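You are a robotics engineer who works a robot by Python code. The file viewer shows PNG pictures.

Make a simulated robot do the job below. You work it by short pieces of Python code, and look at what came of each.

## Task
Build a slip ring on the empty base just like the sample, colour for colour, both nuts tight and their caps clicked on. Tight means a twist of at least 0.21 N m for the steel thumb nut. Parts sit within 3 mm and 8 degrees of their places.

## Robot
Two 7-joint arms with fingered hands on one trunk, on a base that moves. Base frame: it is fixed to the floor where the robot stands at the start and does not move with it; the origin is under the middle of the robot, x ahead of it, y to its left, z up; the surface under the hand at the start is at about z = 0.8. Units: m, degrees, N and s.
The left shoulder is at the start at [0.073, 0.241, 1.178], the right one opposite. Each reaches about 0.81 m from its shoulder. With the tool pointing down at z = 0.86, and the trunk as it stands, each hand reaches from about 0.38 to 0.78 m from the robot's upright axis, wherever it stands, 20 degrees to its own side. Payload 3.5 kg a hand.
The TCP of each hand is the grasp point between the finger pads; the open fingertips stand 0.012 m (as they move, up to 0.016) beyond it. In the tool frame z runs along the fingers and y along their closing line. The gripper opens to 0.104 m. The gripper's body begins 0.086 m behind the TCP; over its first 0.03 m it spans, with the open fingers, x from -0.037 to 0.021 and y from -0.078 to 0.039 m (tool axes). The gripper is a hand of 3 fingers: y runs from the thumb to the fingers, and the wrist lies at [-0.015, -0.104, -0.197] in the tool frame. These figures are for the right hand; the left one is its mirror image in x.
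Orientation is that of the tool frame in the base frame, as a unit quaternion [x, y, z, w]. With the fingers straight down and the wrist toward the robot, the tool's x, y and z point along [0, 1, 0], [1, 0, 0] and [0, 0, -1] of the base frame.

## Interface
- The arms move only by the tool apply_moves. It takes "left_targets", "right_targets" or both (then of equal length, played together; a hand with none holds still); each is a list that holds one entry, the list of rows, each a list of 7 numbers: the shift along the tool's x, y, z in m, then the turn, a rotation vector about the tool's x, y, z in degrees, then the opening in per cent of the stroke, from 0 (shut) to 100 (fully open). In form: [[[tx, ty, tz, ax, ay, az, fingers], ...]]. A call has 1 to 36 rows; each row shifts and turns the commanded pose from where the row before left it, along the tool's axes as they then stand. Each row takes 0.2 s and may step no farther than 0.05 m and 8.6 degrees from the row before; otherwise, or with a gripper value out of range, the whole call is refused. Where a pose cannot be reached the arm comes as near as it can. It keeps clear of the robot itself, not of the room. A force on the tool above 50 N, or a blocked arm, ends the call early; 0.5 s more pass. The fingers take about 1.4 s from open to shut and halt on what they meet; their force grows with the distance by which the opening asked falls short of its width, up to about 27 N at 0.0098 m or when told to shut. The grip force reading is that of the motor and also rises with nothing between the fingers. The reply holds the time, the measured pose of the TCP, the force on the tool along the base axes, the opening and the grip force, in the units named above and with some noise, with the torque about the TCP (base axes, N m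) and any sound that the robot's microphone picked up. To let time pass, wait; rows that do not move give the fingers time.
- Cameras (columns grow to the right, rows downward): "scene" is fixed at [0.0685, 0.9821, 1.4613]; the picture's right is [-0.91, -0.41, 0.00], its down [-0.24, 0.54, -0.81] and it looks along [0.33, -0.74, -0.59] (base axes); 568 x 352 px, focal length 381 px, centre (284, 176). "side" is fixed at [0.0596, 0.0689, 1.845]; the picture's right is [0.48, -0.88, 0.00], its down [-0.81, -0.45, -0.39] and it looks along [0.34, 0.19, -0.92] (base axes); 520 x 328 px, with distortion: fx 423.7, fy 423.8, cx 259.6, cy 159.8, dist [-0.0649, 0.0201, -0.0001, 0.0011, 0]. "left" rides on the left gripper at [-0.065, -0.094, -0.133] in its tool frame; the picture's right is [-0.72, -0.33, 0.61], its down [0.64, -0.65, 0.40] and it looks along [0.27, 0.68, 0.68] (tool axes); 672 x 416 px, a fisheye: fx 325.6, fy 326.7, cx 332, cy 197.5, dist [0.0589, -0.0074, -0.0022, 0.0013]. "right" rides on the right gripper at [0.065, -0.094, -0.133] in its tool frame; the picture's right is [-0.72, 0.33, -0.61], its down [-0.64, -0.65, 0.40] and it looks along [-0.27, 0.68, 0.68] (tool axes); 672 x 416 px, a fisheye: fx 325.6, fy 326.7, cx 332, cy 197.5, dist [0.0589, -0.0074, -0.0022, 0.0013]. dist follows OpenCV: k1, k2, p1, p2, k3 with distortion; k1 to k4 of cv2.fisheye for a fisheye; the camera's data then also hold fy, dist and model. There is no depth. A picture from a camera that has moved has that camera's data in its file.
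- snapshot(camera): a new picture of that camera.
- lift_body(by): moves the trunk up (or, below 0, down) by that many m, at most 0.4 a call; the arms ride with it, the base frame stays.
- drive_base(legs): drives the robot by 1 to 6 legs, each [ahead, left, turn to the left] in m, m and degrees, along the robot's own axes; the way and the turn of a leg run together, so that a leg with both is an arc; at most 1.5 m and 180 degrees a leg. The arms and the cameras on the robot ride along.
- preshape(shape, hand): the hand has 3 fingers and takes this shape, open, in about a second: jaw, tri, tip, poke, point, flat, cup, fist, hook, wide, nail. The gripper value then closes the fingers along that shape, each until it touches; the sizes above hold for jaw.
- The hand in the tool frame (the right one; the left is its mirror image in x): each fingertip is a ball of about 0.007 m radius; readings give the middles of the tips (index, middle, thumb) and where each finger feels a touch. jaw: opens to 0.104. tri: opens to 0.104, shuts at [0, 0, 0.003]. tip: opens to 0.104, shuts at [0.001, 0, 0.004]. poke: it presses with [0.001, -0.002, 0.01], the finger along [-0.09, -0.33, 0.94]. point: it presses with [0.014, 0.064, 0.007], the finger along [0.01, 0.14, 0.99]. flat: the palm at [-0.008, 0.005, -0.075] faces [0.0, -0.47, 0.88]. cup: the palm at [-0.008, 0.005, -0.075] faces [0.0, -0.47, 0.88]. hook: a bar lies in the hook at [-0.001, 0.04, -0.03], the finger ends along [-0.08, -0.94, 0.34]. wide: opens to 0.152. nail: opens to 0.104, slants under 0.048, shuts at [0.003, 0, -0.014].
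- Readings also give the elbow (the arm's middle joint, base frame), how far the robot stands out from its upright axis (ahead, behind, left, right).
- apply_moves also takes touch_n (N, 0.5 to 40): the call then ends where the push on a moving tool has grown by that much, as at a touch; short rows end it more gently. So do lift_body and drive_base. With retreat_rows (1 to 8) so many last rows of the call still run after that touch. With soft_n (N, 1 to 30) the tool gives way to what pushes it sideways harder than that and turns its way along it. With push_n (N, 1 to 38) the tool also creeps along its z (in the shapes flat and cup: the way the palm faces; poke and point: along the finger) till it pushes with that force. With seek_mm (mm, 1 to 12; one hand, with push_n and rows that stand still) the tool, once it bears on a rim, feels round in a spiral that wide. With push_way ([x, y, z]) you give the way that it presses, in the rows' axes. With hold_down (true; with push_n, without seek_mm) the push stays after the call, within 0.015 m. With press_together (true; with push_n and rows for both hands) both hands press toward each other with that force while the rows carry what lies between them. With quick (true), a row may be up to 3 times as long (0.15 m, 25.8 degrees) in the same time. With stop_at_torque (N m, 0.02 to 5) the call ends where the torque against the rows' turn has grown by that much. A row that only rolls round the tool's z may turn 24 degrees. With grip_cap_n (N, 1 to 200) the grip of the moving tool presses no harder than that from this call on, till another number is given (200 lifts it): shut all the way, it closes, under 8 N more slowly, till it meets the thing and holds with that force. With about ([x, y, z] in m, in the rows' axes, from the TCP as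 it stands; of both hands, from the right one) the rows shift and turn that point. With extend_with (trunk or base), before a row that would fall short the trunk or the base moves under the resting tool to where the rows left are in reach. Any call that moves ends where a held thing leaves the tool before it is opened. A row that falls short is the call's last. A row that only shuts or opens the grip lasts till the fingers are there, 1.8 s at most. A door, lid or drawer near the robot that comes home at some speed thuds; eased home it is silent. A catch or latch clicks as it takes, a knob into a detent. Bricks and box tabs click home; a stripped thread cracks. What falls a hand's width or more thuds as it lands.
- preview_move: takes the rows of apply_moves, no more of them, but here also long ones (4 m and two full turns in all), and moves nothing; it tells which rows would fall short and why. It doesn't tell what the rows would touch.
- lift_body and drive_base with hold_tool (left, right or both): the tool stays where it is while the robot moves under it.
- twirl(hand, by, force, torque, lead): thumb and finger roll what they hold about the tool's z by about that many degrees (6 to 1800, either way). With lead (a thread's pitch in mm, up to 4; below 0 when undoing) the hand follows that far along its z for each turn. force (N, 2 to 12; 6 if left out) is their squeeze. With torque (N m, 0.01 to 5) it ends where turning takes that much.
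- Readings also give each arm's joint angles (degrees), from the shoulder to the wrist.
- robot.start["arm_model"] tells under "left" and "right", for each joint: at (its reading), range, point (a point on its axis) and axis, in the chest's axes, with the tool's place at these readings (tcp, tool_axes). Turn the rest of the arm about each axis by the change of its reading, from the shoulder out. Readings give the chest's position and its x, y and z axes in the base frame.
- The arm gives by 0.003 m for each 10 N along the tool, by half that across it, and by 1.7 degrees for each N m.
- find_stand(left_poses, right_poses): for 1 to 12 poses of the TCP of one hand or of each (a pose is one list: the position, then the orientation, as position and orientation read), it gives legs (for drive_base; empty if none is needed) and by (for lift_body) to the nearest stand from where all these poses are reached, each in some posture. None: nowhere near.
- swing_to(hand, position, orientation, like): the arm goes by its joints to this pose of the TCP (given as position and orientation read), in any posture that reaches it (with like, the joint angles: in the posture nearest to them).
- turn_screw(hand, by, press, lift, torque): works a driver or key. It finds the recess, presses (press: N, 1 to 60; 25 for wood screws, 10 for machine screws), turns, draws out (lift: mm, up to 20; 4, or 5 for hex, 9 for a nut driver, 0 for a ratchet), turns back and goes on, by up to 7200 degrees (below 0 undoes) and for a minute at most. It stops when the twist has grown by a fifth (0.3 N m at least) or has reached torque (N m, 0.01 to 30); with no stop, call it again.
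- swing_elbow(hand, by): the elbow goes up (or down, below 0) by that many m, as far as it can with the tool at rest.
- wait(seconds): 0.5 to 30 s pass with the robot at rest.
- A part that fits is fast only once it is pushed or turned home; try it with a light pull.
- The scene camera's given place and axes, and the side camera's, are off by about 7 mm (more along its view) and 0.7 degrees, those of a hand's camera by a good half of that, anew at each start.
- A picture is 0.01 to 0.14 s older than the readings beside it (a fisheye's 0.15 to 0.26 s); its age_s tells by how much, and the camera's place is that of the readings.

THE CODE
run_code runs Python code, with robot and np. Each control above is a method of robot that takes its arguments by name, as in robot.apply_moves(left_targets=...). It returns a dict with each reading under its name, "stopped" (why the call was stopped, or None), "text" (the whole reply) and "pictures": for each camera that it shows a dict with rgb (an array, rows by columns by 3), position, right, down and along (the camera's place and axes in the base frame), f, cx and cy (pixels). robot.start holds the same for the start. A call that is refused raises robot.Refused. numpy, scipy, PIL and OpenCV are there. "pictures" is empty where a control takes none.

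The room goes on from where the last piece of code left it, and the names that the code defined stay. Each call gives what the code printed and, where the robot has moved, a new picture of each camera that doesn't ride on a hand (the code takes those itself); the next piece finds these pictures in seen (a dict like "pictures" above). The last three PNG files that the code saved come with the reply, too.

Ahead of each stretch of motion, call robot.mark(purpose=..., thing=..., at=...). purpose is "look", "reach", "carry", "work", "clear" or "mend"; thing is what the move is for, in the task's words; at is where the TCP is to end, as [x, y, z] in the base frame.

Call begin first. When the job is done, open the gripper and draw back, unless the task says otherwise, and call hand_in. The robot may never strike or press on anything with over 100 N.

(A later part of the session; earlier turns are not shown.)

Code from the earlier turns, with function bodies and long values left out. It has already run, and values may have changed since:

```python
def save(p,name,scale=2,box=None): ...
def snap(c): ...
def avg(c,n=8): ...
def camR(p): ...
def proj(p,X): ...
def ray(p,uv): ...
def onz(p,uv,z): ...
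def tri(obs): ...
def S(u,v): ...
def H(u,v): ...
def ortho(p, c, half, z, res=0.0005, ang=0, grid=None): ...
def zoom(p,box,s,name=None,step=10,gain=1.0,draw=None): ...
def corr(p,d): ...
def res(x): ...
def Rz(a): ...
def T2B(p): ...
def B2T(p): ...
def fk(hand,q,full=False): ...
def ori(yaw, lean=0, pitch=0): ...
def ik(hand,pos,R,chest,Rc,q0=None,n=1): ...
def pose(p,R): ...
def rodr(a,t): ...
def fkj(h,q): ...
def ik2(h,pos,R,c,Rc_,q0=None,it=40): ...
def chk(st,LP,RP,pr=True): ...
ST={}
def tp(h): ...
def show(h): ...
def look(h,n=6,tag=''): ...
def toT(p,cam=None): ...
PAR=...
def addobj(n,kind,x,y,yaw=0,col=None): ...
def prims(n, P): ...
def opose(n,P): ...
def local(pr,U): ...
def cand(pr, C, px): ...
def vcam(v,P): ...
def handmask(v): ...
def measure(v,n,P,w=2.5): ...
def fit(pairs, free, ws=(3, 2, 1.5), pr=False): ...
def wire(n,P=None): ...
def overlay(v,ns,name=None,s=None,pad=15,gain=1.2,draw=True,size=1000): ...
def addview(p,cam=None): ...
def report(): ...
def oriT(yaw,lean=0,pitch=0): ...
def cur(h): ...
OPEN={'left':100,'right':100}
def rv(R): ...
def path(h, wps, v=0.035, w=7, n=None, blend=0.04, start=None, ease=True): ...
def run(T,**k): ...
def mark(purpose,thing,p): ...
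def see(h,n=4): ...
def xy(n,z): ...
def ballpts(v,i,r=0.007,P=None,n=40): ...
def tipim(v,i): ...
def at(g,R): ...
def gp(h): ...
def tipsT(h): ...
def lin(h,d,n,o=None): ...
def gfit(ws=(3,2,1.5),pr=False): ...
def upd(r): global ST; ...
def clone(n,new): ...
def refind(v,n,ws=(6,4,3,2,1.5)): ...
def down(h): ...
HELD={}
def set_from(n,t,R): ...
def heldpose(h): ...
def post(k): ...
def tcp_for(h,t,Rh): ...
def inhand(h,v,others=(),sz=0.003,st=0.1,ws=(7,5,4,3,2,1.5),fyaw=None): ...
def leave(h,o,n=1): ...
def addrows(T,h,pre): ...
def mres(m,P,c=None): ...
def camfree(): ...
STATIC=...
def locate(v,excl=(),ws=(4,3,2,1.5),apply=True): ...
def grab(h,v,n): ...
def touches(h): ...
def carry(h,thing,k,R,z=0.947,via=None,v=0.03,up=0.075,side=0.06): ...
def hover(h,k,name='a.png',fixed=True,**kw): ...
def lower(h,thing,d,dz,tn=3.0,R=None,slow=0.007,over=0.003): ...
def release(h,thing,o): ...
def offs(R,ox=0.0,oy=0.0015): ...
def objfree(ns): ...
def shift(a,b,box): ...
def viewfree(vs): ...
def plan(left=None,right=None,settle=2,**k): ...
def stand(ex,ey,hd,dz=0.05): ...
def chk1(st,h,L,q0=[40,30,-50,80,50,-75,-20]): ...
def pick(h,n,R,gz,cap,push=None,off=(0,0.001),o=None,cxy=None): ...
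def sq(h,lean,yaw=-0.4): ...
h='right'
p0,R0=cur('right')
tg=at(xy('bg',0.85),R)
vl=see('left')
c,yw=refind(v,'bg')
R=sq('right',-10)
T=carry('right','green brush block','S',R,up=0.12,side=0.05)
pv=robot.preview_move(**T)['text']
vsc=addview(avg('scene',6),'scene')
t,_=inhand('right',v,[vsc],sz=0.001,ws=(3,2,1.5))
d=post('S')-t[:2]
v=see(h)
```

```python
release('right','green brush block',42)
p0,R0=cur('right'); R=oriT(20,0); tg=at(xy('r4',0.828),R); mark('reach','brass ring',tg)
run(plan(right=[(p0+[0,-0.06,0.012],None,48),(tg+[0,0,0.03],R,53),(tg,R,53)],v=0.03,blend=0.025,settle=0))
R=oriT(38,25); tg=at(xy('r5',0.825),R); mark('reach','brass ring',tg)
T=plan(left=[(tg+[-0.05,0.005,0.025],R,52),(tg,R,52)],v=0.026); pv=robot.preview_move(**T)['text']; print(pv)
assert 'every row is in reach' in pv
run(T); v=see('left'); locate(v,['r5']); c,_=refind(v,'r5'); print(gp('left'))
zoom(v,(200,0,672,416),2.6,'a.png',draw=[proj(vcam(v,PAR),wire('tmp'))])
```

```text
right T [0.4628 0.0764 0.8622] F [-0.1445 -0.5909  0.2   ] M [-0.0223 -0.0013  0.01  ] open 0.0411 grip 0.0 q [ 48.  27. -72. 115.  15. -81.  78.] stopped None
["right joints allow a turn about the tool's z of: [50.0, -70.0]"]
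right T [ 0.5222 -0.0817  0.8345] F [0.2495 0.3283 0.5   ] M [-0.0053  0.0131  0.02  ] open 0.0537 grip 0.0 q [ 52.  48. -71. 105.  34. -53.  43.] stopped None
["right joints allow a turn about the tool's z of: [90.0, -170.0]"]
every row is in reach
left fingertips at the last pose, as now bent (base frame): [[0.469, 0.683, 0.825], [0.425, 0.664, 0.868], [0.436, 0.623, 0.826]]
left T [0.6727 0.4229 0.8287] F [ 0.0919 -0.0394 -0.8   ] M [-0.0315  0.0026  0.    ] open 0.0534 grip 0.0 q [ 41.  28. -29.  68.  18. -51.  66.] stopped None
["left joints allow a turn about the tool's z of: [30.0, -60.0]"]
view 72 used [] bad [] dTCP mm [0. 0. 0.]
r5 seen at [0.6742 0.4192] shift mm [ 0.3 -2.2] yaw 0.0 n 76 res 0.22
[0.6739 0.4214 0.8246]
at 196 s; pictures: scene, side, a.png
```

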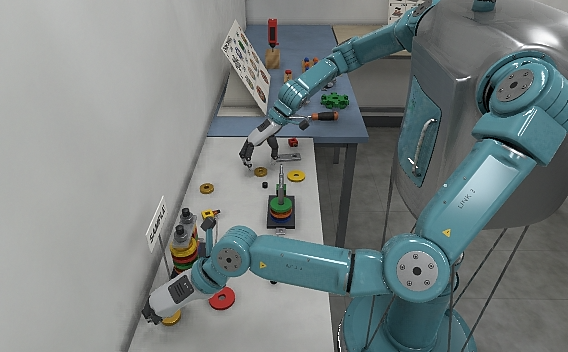

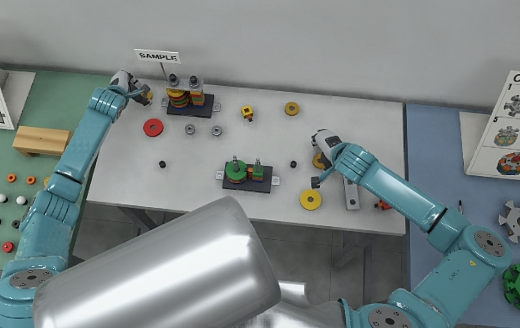

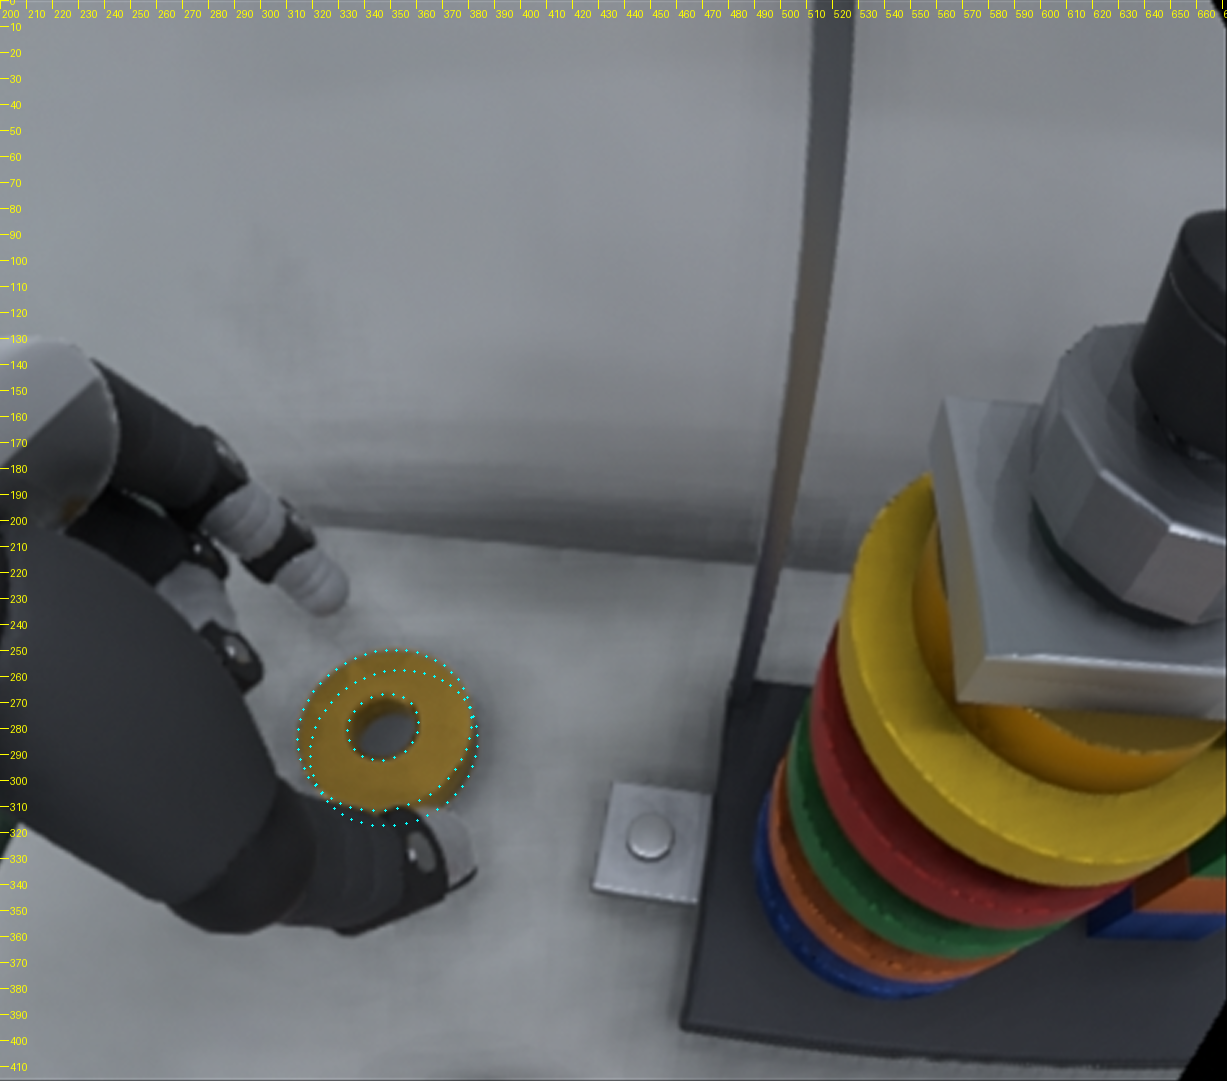

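```python
h='left'; R=oriT(38,25); mark('reach','brass ring',at([*c,0.808],R))
v=pick('left','r5',R,0.8083,8,push=3,off=offs(R,0.0),cxy=c,o=49)
assert ST['left_gripper_force']>5
R=oriT(-20,25); p0=cur(h)[0]
T=carry('left','brass ring','R',R,up=0.03,via=[(np.array([0.57,0.39,0.885]),oriT(20,25),0)],side=0.06); pv=robot.preview_move(**T)['text']; print(pv)
assert 'every row is in reach' in pv
run(T)
if ST['stopped'] is None: v,d,t=hover('left','R',sz=0.002)
```

```text
shift [  1.5  -1.2 -16.3]
left T [0.6739 0.4221 0.8122] F [0.3677 0.604  0.6   ] M [0.0013 0.0538 0.    ] open 0.0504 grip 0.0 q [ 41.  26. -29.  65.  18. -48.  66.] stopped None
["left joints allow a turn about the tool's z of: [30.0, -60.0]"]
left T [0.6742 0.4224 0.8123] F [0.4727 1.103  2.7   ] M [ 0.0197 -0.0302  0.    ] open 0.0315 grip 7.7 q [ 41.  26. -29.  65.  18. -48.  66.] stopped None
["left joints allow a turn about the tool's z of: [30.0, -60.0]"]
touch [[0.0009, 0.0194, 0.0069], None, [-0.0002, -0.0222, 0.0034]] tips [[0.0003, 0.0212, 0.0042], [0.0094, -0.0047, -0.0547], [0.0001, -0.0263, 0.0022]]
view 73 used [] bad [] dTCP mm [ 0. -0.  0.]
G [0.6754 0.4208 0.8082]
r5 seen at [0.6728 0.4186] shift mm [-1.1 -2.8] yaw 0.0 n 57 res 0.23
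in hand [ 0.0031 -0.0034  0.0115]
every row is in reach
left fingertips at the last pose, as now bent (base frame): [[0.397, 0.303, 0.955], [0.369, 0.334, 1.004], [0.349, 0.301, 0.957]]
left T [0.4631 0.1326 0.9591] F [-0.5384  0.0131 -1.1   ] M [0.0171 0.0144 0.02  ] open 0.0332 grip 8.3 q [ 42.  27. -45. 119.  42. -76.  49.] stopped None
["left joints allow a turn about the tool's z of: [200.0, -120.0]"]
touch [[-0.0006, 0.0174, 0.0035], None, [0.0003, -0.0205, 0.0043]] tips [[0.0003, 0.0212, 0.0042], [0.0099, -0.0027, -0.0584], [0.0001, -0.0263, 0.0022]]
view 74 used ['base', 'dred', 'dyellow', 'r3', 'r4', 'n1', 'plate', 'capR'] bad [] dTCP mm [-0.9 -0.5  0.6]
held [0.4584 0.1311 0.9478] tilt/yaw [ -1.3   0.6 -58.1] sd [0.7, 0.3, 1.0, 22.5, 23.2] [(62, 0.17)]
post - part mm [ 0.3 -0.5]
at 203 s; pictures: scene, side, a.png
```

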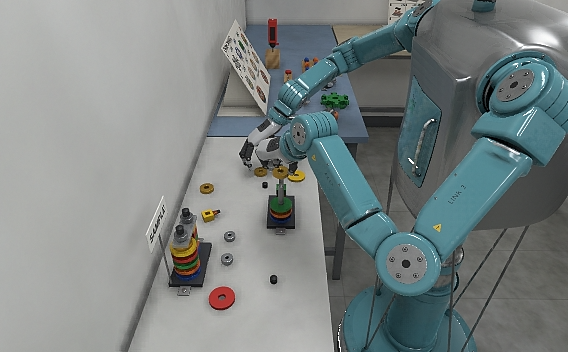

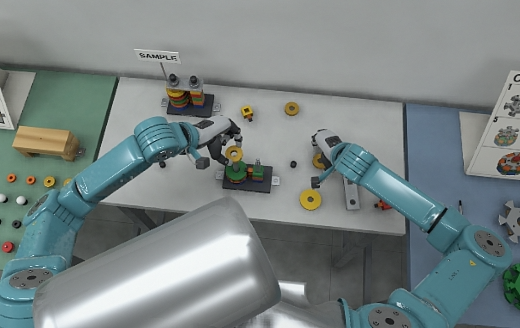

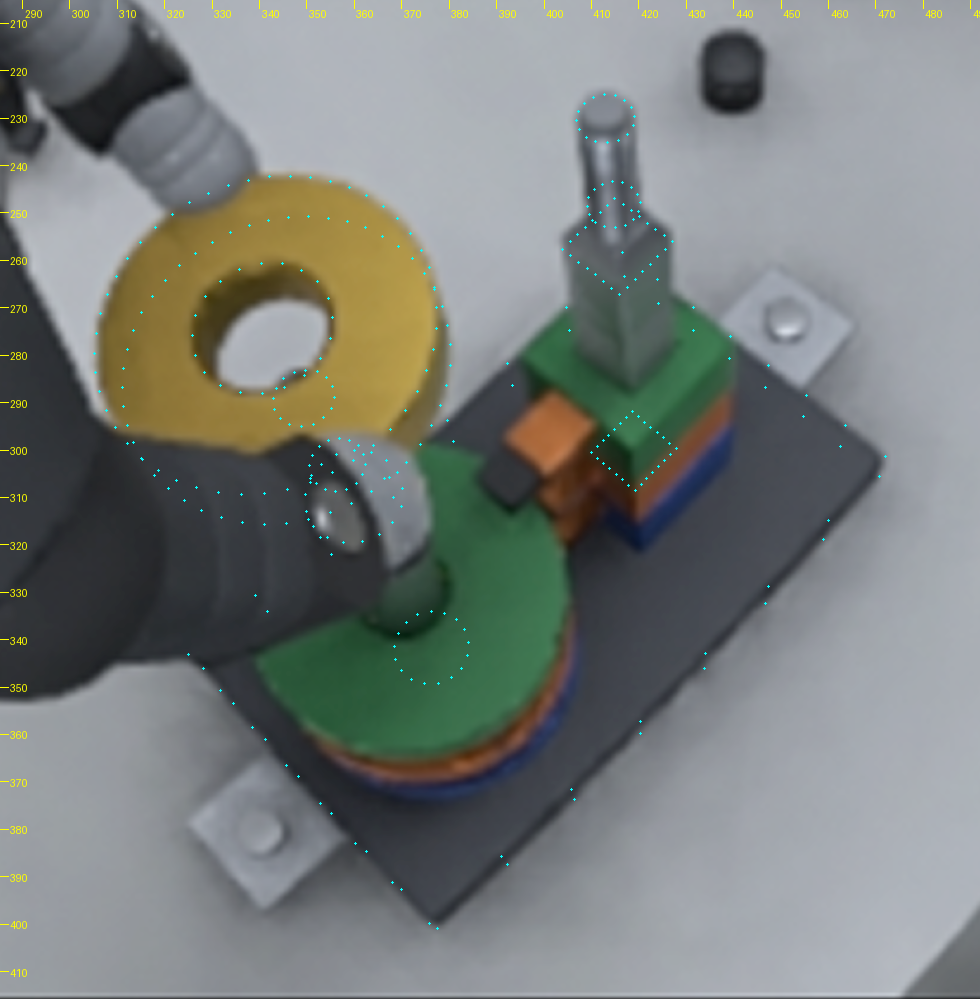

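```python
lower('left','brass ring',d+[0,0.0005],t[2]-0.8565,tn=4)
z=heldpose('left')[0][2]
assert abs(z-0.857)<0.003
release('left','brass ring',50)
p0,R0=cur('left'); R=oriT(0,0,-1); tg=at(xy('dred',0.83),R); mark('reach','red disc',tg)
T=plan(left=[(p0+[0.005,0.05,0.02],None,55),(tg+[-0.03,-0.01,0.035],R,70),(tg,R,80)],v=0.032,blend=0.025,settle=0); pv=robot.preview_move(**T)['text']; print(pv)
assert 'every row is in reach' in pv
run(T)
```

```text
left T [0.4658 0.1331 0.8786] F [ 2.6524 -0.1576  0.4   ] M [-0.0171  0.0617  0.01  ] open 0.0291 grip 8.3 q [ 34.  27. -48. 110.  37. -64.  43.] stopped stopped in row 20 (left hand): the force on the tool changed by as much as was asked; the commanded pose now lies on the row's line, as far along as the tool got
["left joints allow a turn about the tool's z of: [190.0, -70.0]", "stopped in row 20 (left hand): the force on the tool changed by as much as was asked; the commanded pose now lies on the row's line, as far along as the tool got"]
touch [[-0.0011, 0.0152, 0.0041], None, [0.0024, -0.0223, 0.0094]] tips [[-0.0008, 0.0196, 0.0032], [0.0099, -0.0027, -0.0584], [-0.0018, -0.0217, 0.0017]]
part at [0.4621 0.1322 0.8666]
Traceback (most recent call last):
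  File "code74", line 4, in <module>
    assert abs(z-0.857)<0.003
           ^^^^^^^^^^^^^^^^^^
AssertionError
at 208 s; pictures: scene, side
```

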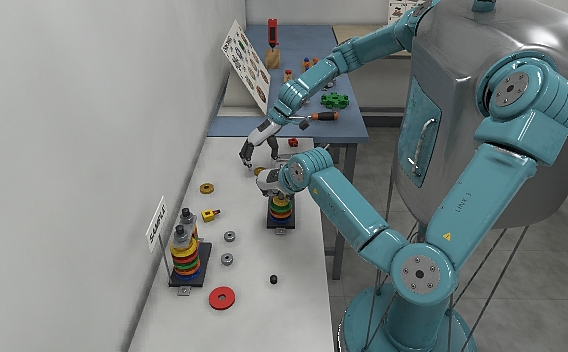

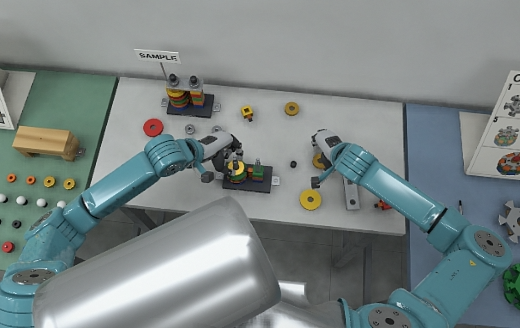

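```python
v=see('left'); v['skip']={'base':(1,2)}; locate(v); t,_=inhand('left',v,sz=0.003,st=0.2); overlay(v,['hleft','base'],'a.png',pad=10)
vr=see('right'); zoom(vr,(0,0,330,330),3.4,'b.png'); vsc=addview(avg('scene',6),'scene'); overlay(vsc,['base'],'c.png',draw=False)
```

```text
view 75 used ['base', 'dyellow', 'r3', 'r4', 'n1', 'br', 'plate', 'capR'] bad [] dTCP mm [ 0.3 -1.4  0.9]
held [0.4583 0.1308 0.8646] tilt/yaw [  0.3  -5.5 -58. ] sd [0.8, 0.3, 1.1, 39.3, 57.7] [(37, 0.16)]
at 208 s; pictures: a.png, b.png, c.png
```

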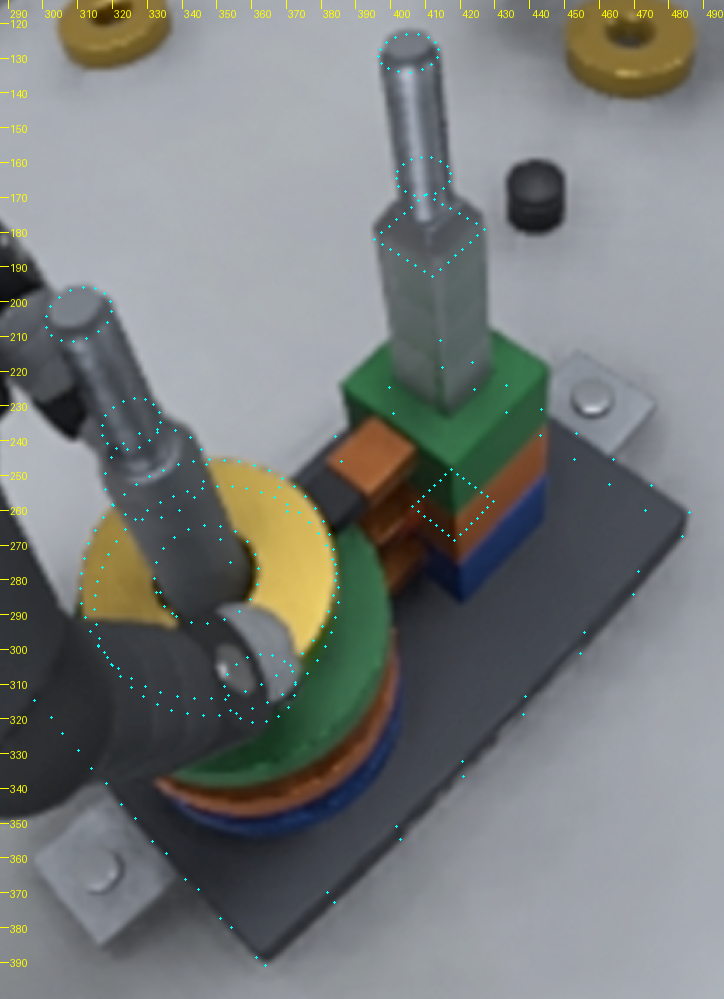

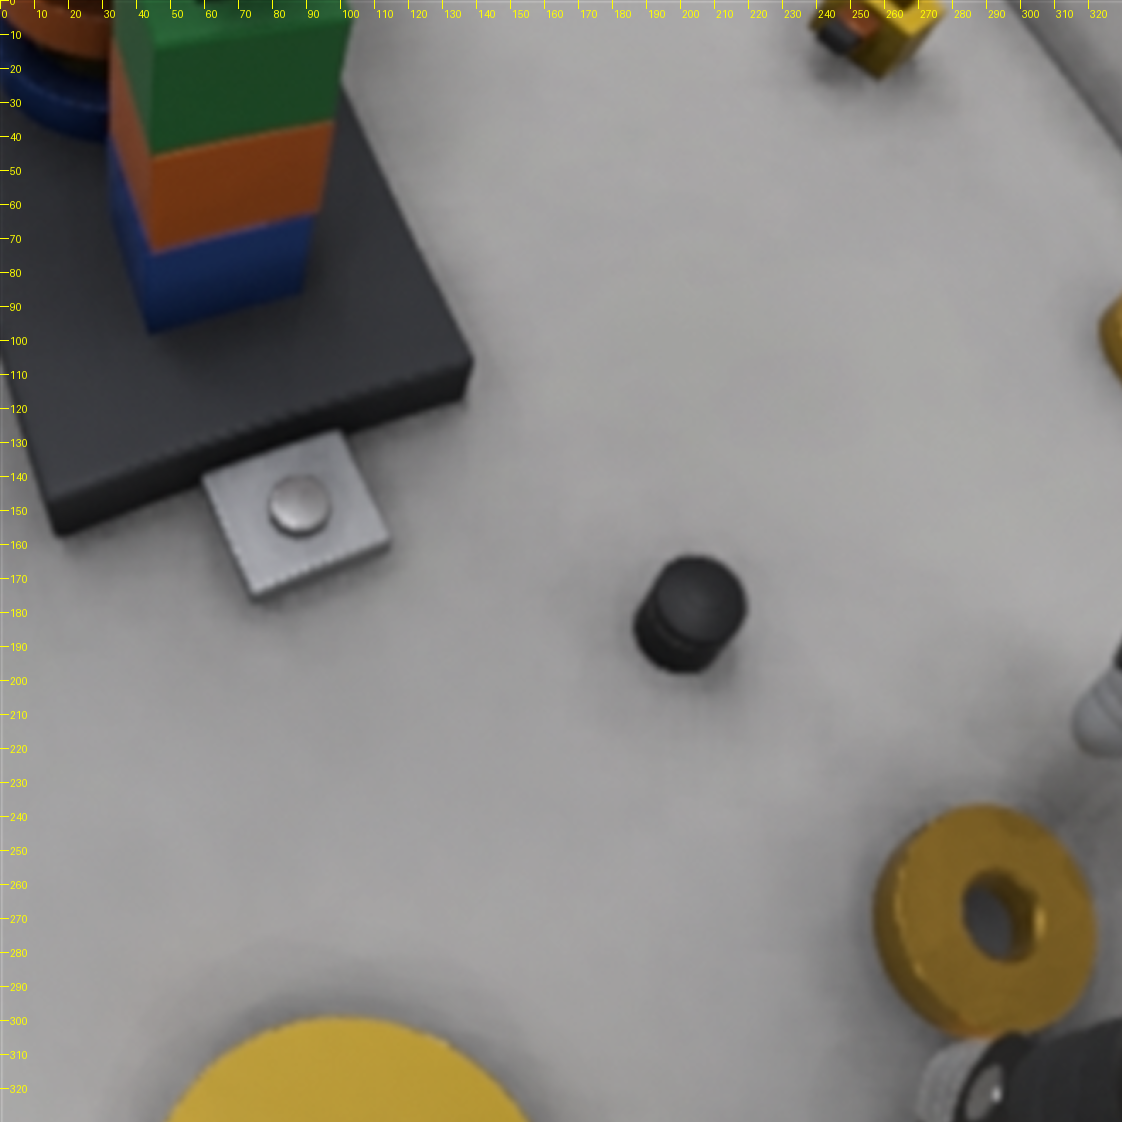

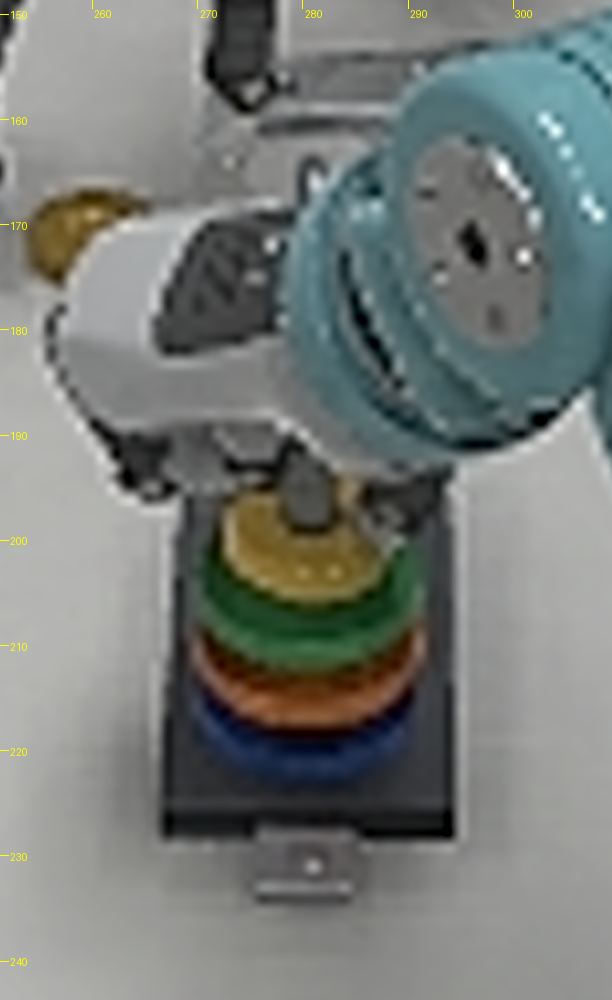

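```python
run({'left_targets':[lin('left',[0.001,0.0003,-0.0075],5)]},touch_n=5); touches('left'); print(heldpose('left')[0])
release('left','brass ring',50)
p0,R0=cur('left'); R=oriT(0,0,-1); tg=at(xy('dred',0.83),R); mark('reach','red disc',tg)
T=plan(left=[(p0+[0.005,0.05,0.02],None,55),(tg+[-0.03,-0.01,0.035],R,70),(tg,R,75)],v=0.032,blend=0.025,settle=0); pv=robot.preview_move(**T)['text']; print(pv)
assert 'every row is in reach' in pv
run(T)
vsc=addview(avg('scene',6),'scene'); overlay(vsc,['base'],'a.png',draw=False); v=see('left'); zoom(v,(200,0,672,416),2.6,'b.png')
```

```text
left T [0.4661 0.1331 0.8783] F [ 1.5888 -1.1161  1.9   ] M [0.0171 0.0906 0.    ] open 0.0288 grip 7.9 q [ 34.  27. -48. 110.  37. -63.  43.] stopped stopped in row 3 (left hand): the force on the tool changed by as much as was asked; the commanded pose now lies on the row's line, as far along as the tool got
["left joints allow a turn about the tool's z of: [190.0, -70.0]", "stopped in row 3 (left hand): the force on the tool changed by as much as was asked; the commanded pose now lies on the row's line, as far along as the tool got"]
touch [[0.0004, 0.0149, 0.0042], None, [0.003, -0.0229, 0.0103]] tips [[-0.0003, 0.0187, 0.0045], [0.0099, -0.0027, -0.0584], [-0.0019, -0.0223, 0.0033]]
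[0.4584 0.1322 0.8634]
left T [0.4636 0.1333 0.8778] F [-0.1707 -0.1444 -0.1   ] M [-0.0039 -0.0092  0.    ] open 0.052 grip 0.1 q [ 34.  27. -48. 111.  37. -63.  43.] stopped None
["left joints allow a turn about the tool's z of: [190.0, -70.0]"]
every row is in reach
left fingertips at the last pose, as now bent (base frame): [[0.413, 0.589, 0.833], [0.375, 0.582, 0.884], [0.351, 0.562, 0.832]]
left T [0.5781 0.3799 0.8364] F [-0.     -0.7616 -0.8   ] M [ 0.0039 -0.067  -0.04  ] open 0.0749 grip 0.1 q [ 38.  40. -42.  94.  26. -63.  38.] stopped None
["left joints allow a turn about the tool's z of: [100.0, -120.0]"]
at 213 s; pictures: scene, side, a.png, b.png
```

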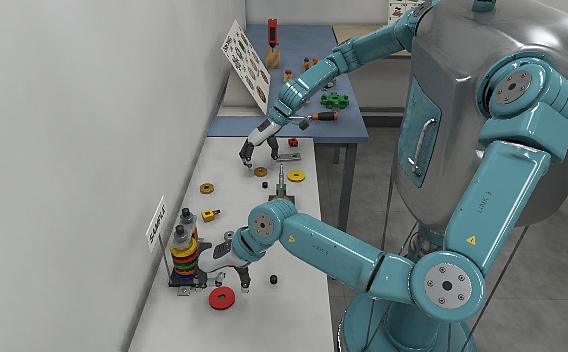

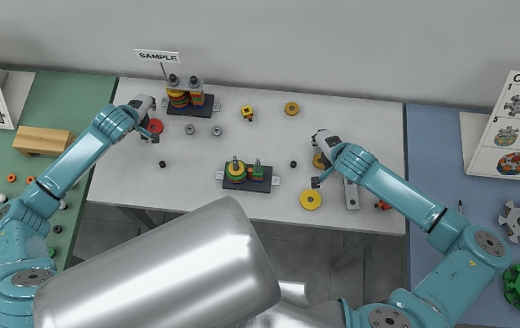

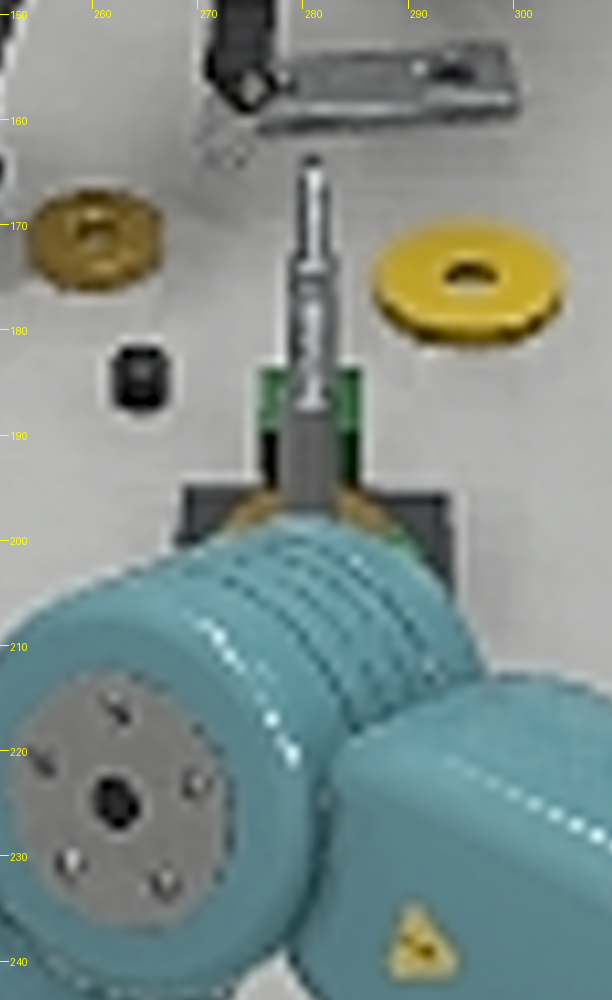

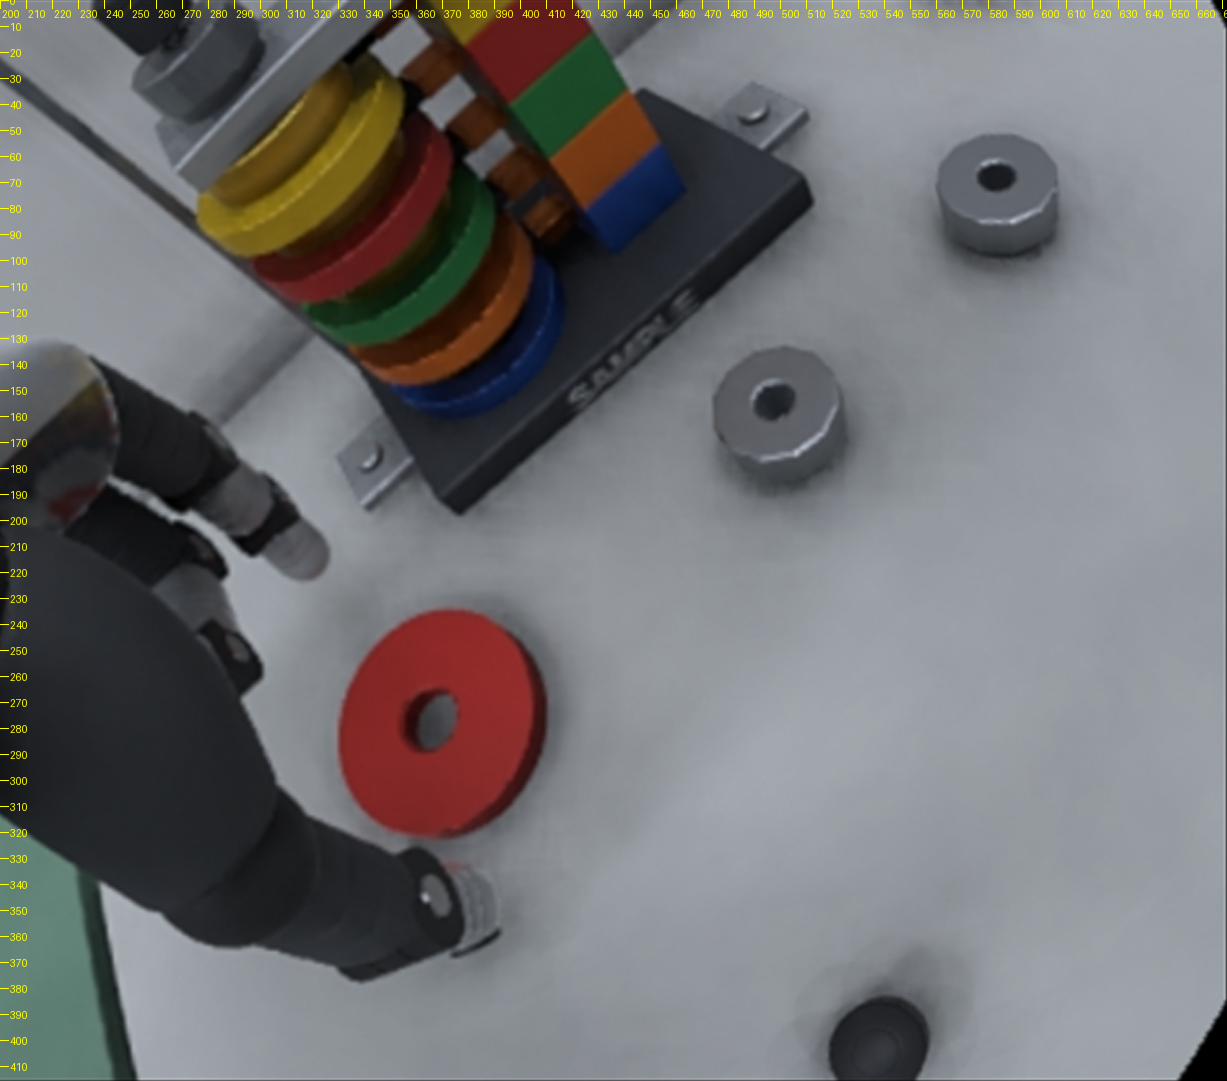

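```python
vsd=addview(avg('side',10),'side'); vsc=addview(avg('scene',10),'scene')
addobj('ring3','ring',*post('R'),0,'brass'); PAR['ring3.z']=0.8565-PAR['tz']
addobj('g3','disc',*post('R'),0,'green'); PAR['g3.z']=0.8485-PAR['tz']
overlay(vsc,['ring3'],'a.png',pad=15); overlay(vsd,['ring3','g3'],'b.png',pad=15)
```

```text
at 213 s; pictures: a.png, b.png
```

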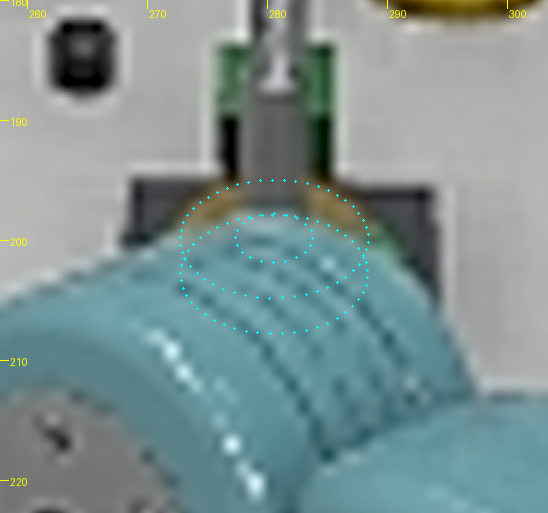

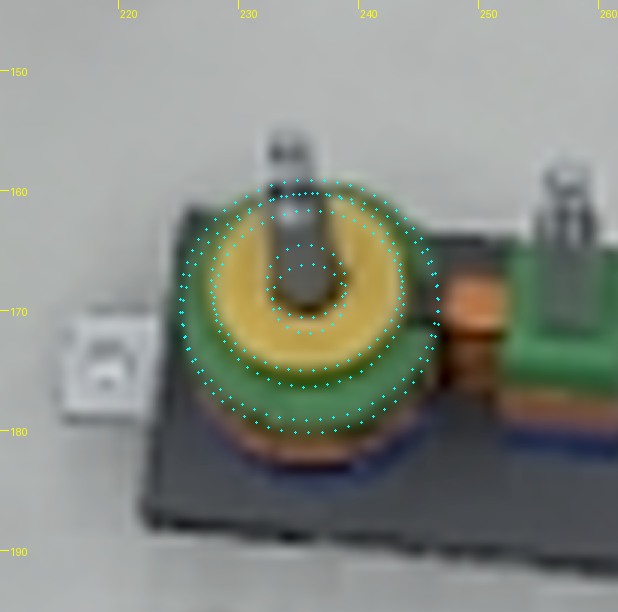

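```python
h='left'
r=upd(robot.preshape(shape='jaw',hand=h)); OPEN[h]=100; show(h)
v=see(h); locate(v,['dred']); c,_=refind(v,'dred'); print(gp(h))
def pickflat(h,n,thing,R,c,ox,o,cap,push=11):
    tg=at(np.r_[c+offs(R,ox,0.002),0.8080],R); p0=cur(h)[0]; mark('reach',thing,tg); print('shift',((tg-p0)*1000).round(1))
    rows=path(h,[(np.r_[tg[:2],p0[2]-0.5*(p0[2]-tg[2])],R,o),(tg,R,o)],v=0.006,blend=0.003)[0]
    run({h+'_targets':[rows]})
    run({h+'_targets':[[[0]*6+[o]]*2+[[0]*7]*8]},push_n=push,push_way=down(h),grip_cap_n=cap); touches(h); print(tipsT(h))
    v=see(h); locate(v,[n]); print('G',gp(h)); grab(h,v,n); return v
v=pickflat(h,'dred','red disc',oriT(0,0,-1),c,-0.0012,61,8,12); overlay(v,['hleft'],'a.png',pad=30)
```

```text
left T [0.5778 0.3796 0.8365] F [0.1182 0.2757 0.    ] M [-0.0446 -0.0026 -0.01  ] open 0.0926 grip 0.0 q [ 38.  40. -42.  94.  26. -63.  38.] stopped None
view 82 used ['n1', 'n2'] bad [] dTCP mm [ 0.2  1.3 -0.1]
dred seen at [0.5785 0.3779] shift mm [ 0.2 -0.6] yaw 0.0 n 91 res 0.15
[0.5781 0.3809 0.8319]
shift [  2.4  -4.2 -23.9]
left T [0.5801 0.3751 0.8132] F [-1.1292  0.1576  2.8   ] M [-0.0118  0.1247 -0.02  ] open 0.0612 grip 0.0 q [ 37.  38. -43.  90.  24. -60.  38.] stopped None
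["left joints allow a turn about the tool's z of: [90.0, -110.0]"]
left T [0.5808 0.3745 0.8111] F [-1.7464 -0.0131 11.8   ] M [-0.0302  0.3611  0.02  ] open 0.0456 grip 8.2 q [ 37.  37. -43.  89.  25. -60.  38.] stopped None
["left joints allow a turn about the tool's z of: [90.0, -110.0]"]
touch [[-0.007, 0.0211, 0.0073], [0.0089, 0.0215, 0.0045], [-0.0013, -0.0377, 0.0081]] tips [[-0.0053, 0.0243, 0.0041], [0.0111, 0.0262, 0.0029], [0.0009, -0.0372, 0.0018]]
[[0.6051 0.3692 0.8072]
 [0.607  0.3856 0.8084]
 [0.5436 0.3754 0.809 ]]
view 83 used ['n1', 'n2'] bad [] dTCP mm [-0.2 -0.4 -0.2]
G [0.5806 0.3741 0.8064]
dred seen at [0.573  0.3782] shift mm [-5.2 -0.4] yaw 0.0 n 56 res 0.30
in hand [ 0.0041 -0.0076  0.0102]
at 220 s; pictures: scene, side, a.png
```

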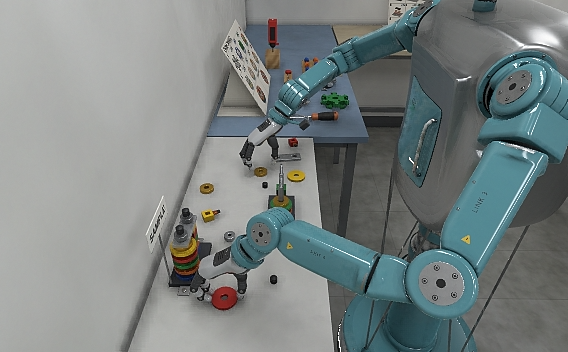

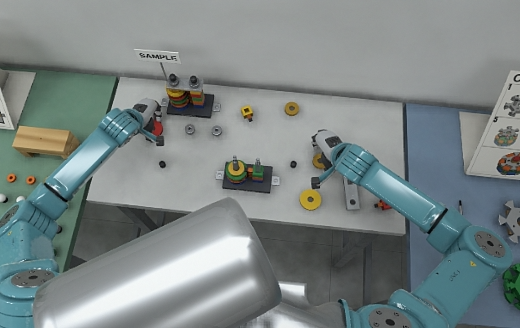

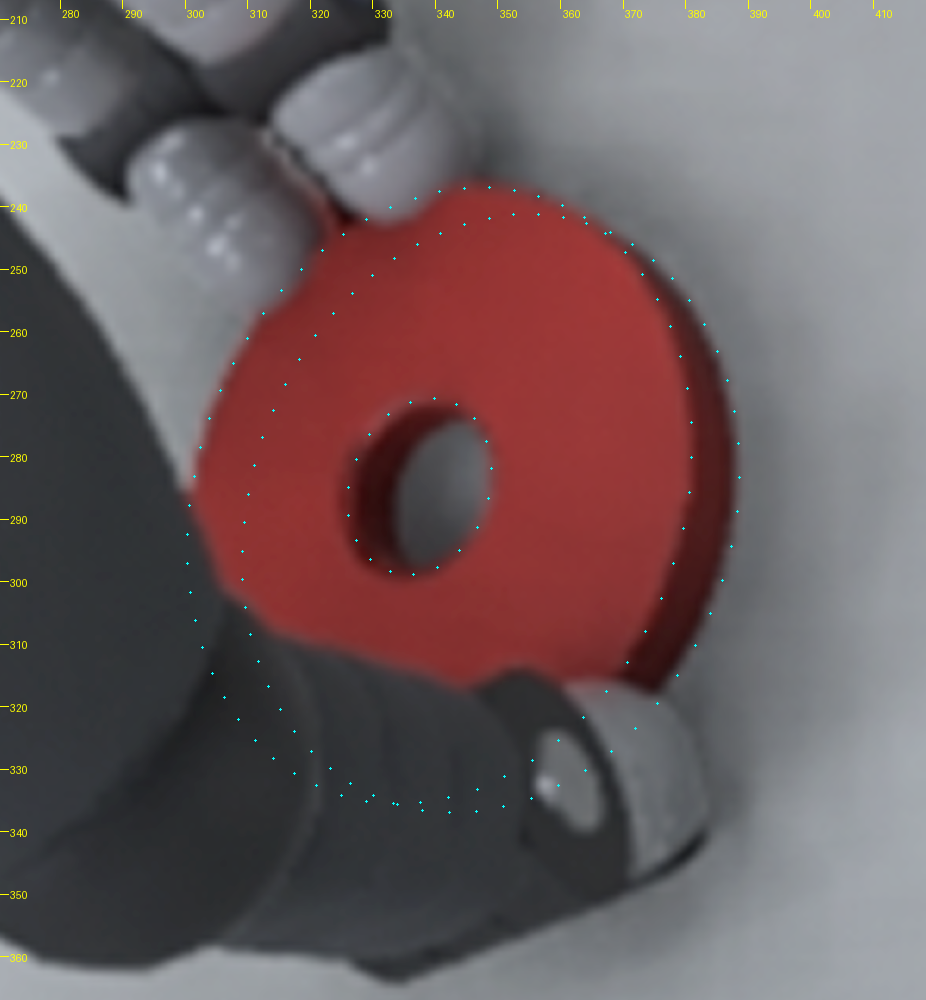

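```python
mark('carry','red disc',cur(h)[0]+[0,0,0.012])
run({'left_targets':[lin(h,[0,0,0.015],3)+[[0]*7]*2]},grip_cap_n=6); touches(h)
v=see(h); locate(v); inhand(h,v,sz=0.001); print(HELD[h][0]); overlay(v,['hleft'],'a.png',pad=30)
```

```text
left T [0.5798 0.3747 0.8217] F [-0.0919  0.0394 -0.5   ] M [-0.0276  0.0118  0.    ] open 0.0445 grip 5.7 q [ 37.  38. -42.  91.  25. -61.  38.] stopped None
["left joints allow a turn about the tool's z of: [90.0, -120.0]"]
touch [[-0.0044, 0.0206, 0.0033], [0.0091, 0.0214, 0.0037], [0.0015, -0.0307, 0.0028]] tips [[-0.0063, 0.0255, 0.0033], [0.0113, 0.0266, 0.0036], [-0.0002, -0.0367, 0.0027]]
view 84 used ['n1', 'n2'] bad [] dTCP mm [-0.3  0.9 -0.7]
held [0.5721 0.3792 0.8109] tilt/yaw [ 0.8 -1.8  0.1] sd [0.7, 0.4, 0.7, 27.4, 34.3] [(57, 0.23)]
[ 0.0036 -0.0075  0.01  ]
at 221 s; pictures: scene, side, a.png
```

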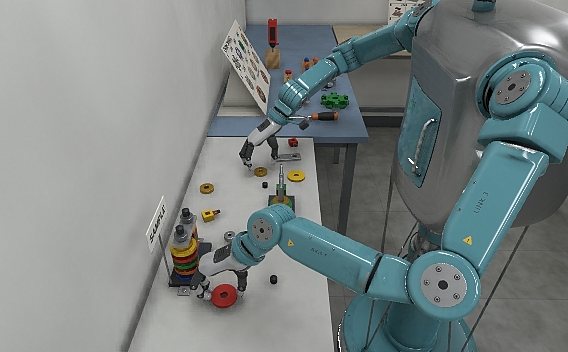

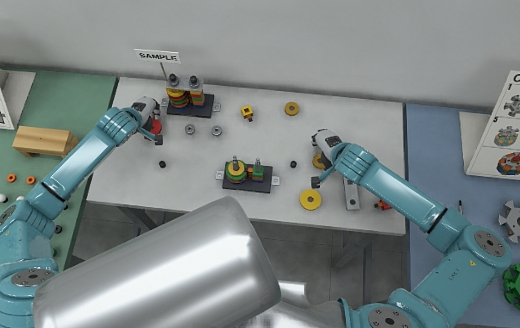

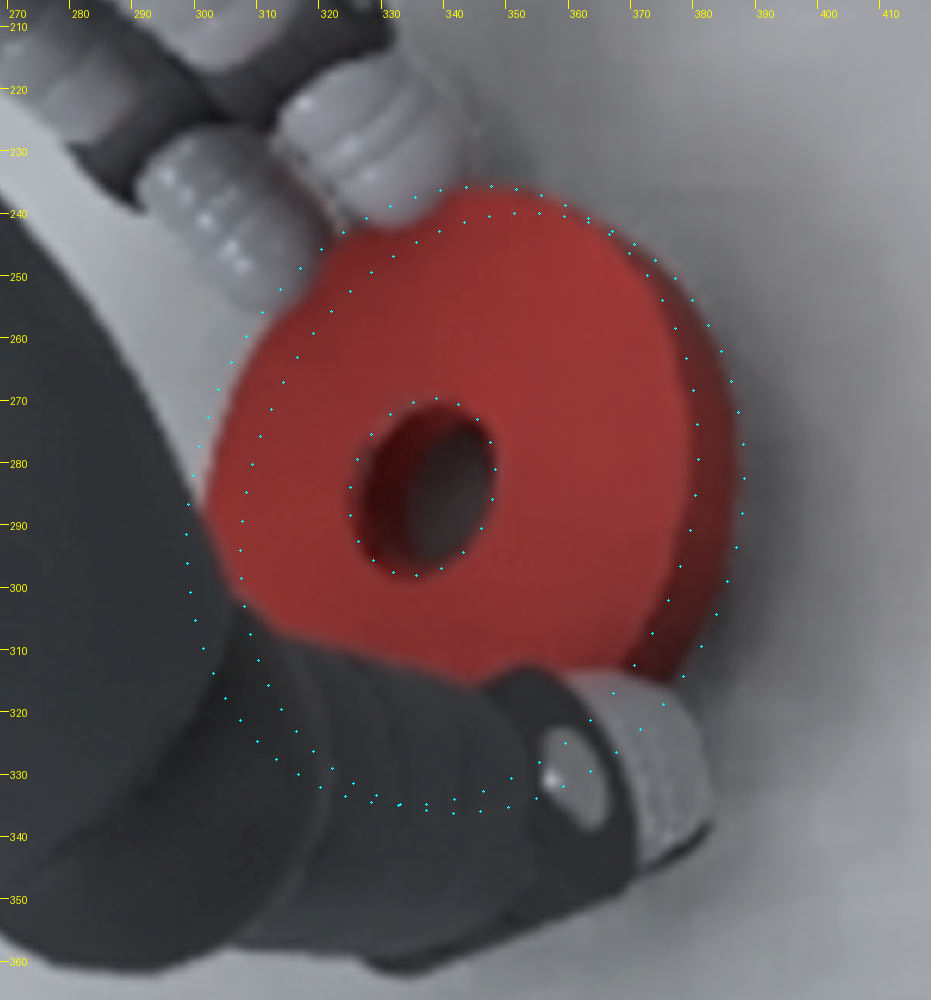

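```python
R=oriT(-20,0,-1); p0=cur(h)[0]; tgt=tcp_for(h,[*post('R'),0.95],R); mark('carry','red disc',tgt)
T=plan(left=[(p0+[-0.035,-0.01,0.04],None,0),(tgt+[0.012,0.065,0.014],R,0),(tgt,R,0)],v=0.03); pv=robot.preview_move(**T)['text']; print(pv)
assert 'every row is in reach' in pv
run(T)
if ST['stopped'] is None:
    v,d,t=hover('left','R',sz=0.002)
    vsc=addview(avg('scene',4),'scene'); overlay(vsc,['hleft','ring3','base'],'b.png')
```

```text
every row is in reach
left fingertips at the last pose, as now bent (base frame): [[0.403, 0.292, 0.957], [0.404, 0.309, 0.957], [0.342, 0.295, 0.957]]
left T [0.4649 0.1213 0.961 ] F [ 0.3283 -0.2495  0.    ] M [-0.0053  0.0131  0.04  ] open 0.0445 grip 5.9 q [ 50.  15. -56. 119.  21. -98.  47.] stopped None
["left joints allow a turn about the tool's z of: [220.0, -30.0]"]
touch [[-0.0059, 0.0199, 0.0033], [0.0088, 0.0217, 0.0052], [0.0025, -0.0311, 0.0029]] tips [[-0.0063, 0.0255, 0.0033], [0.0113, 0.0266, 0.0036], [0.0005, -0.0367, 0.0031]]
view 85 used ['base', 'dyellow', 'r3', 'r4', 'br', 'plate', 'capR'] bad [] dTCP mm [-0.8 -0.1  0. ]
held [0.4599 0.1281 0.9492] tilt/yaw [ -2.9   0.2 -19.8] sd [0.9, 0.3, 1.0, 32.8, 21.5] [(57, 0.3)]
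post - part mm [-1.1  2.5]
at 224 s; pictures: scene, side, a.png, b.png
```

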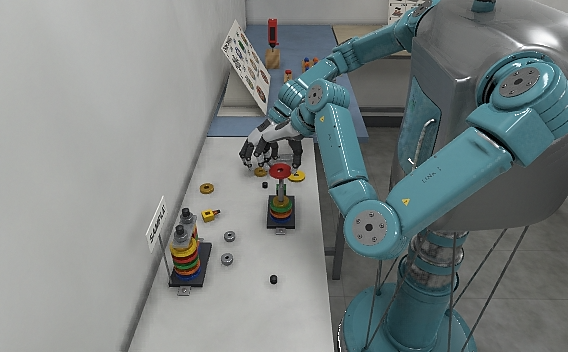

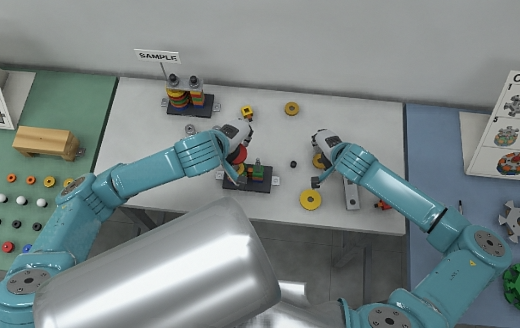

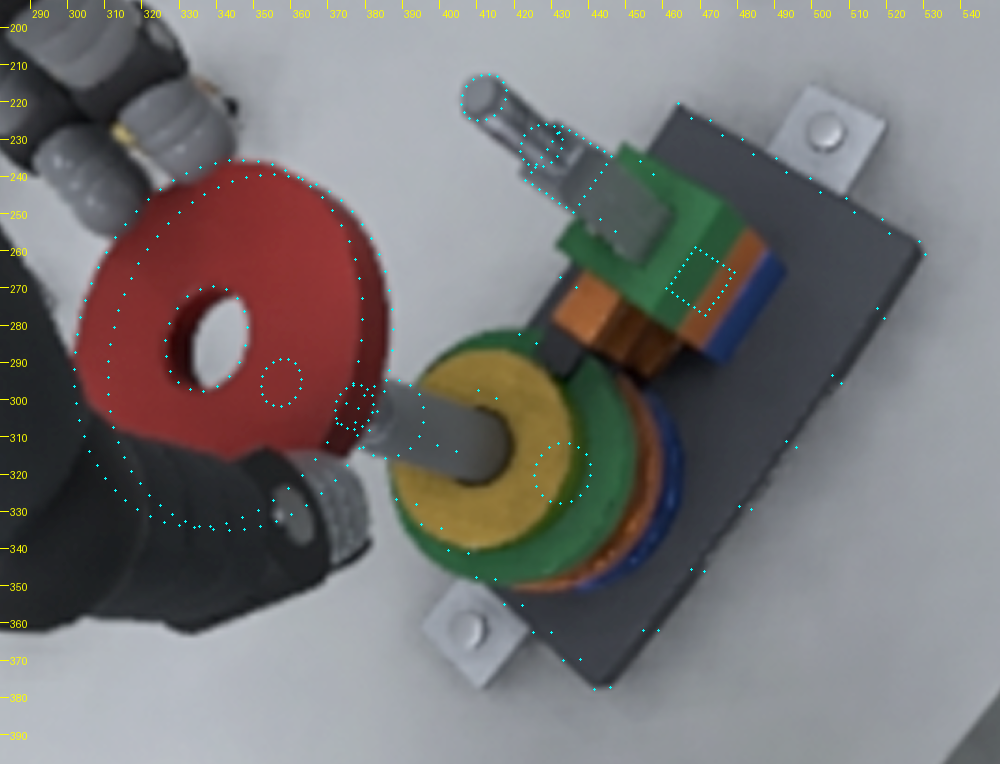

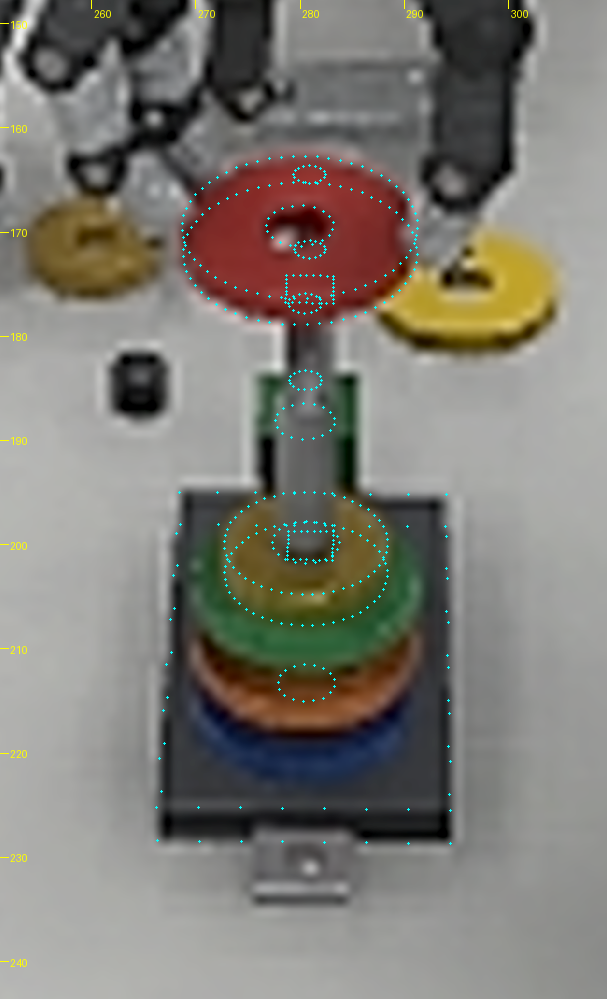

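```python
lower('left','red disc',d,t[2]-0.8665,tn=4)
v=see(h); overlay(v,['base'],'a.png',pad=30)
```

```text
left T [0.4646 0.1251 0.8774] F [ 1.3918 -2.3373  3.    ] M [0.0184 0.0683 0.03  ] open 0.0449 grip 5.6 q [ 42.  19. -62. 112.  14. -85.  48.] stopped None
["left joints allow a turn about the tool's z of: [210.0, -60.0]"]
touch [[-0.0053, 0.0209, 0.0038], [0.0086, 0.022, 0.0038], [0.0017, -0.0305, 0.0031]] tips [[-0.0063, 0.0255, 0.0033], [0.0113, 0.0266, 0.0036], [0.0005, -0.0367, 0.0031]]
part at [0.4604 0.132  0.8656]
at 229 s; pictures: scene, side, a.png
```

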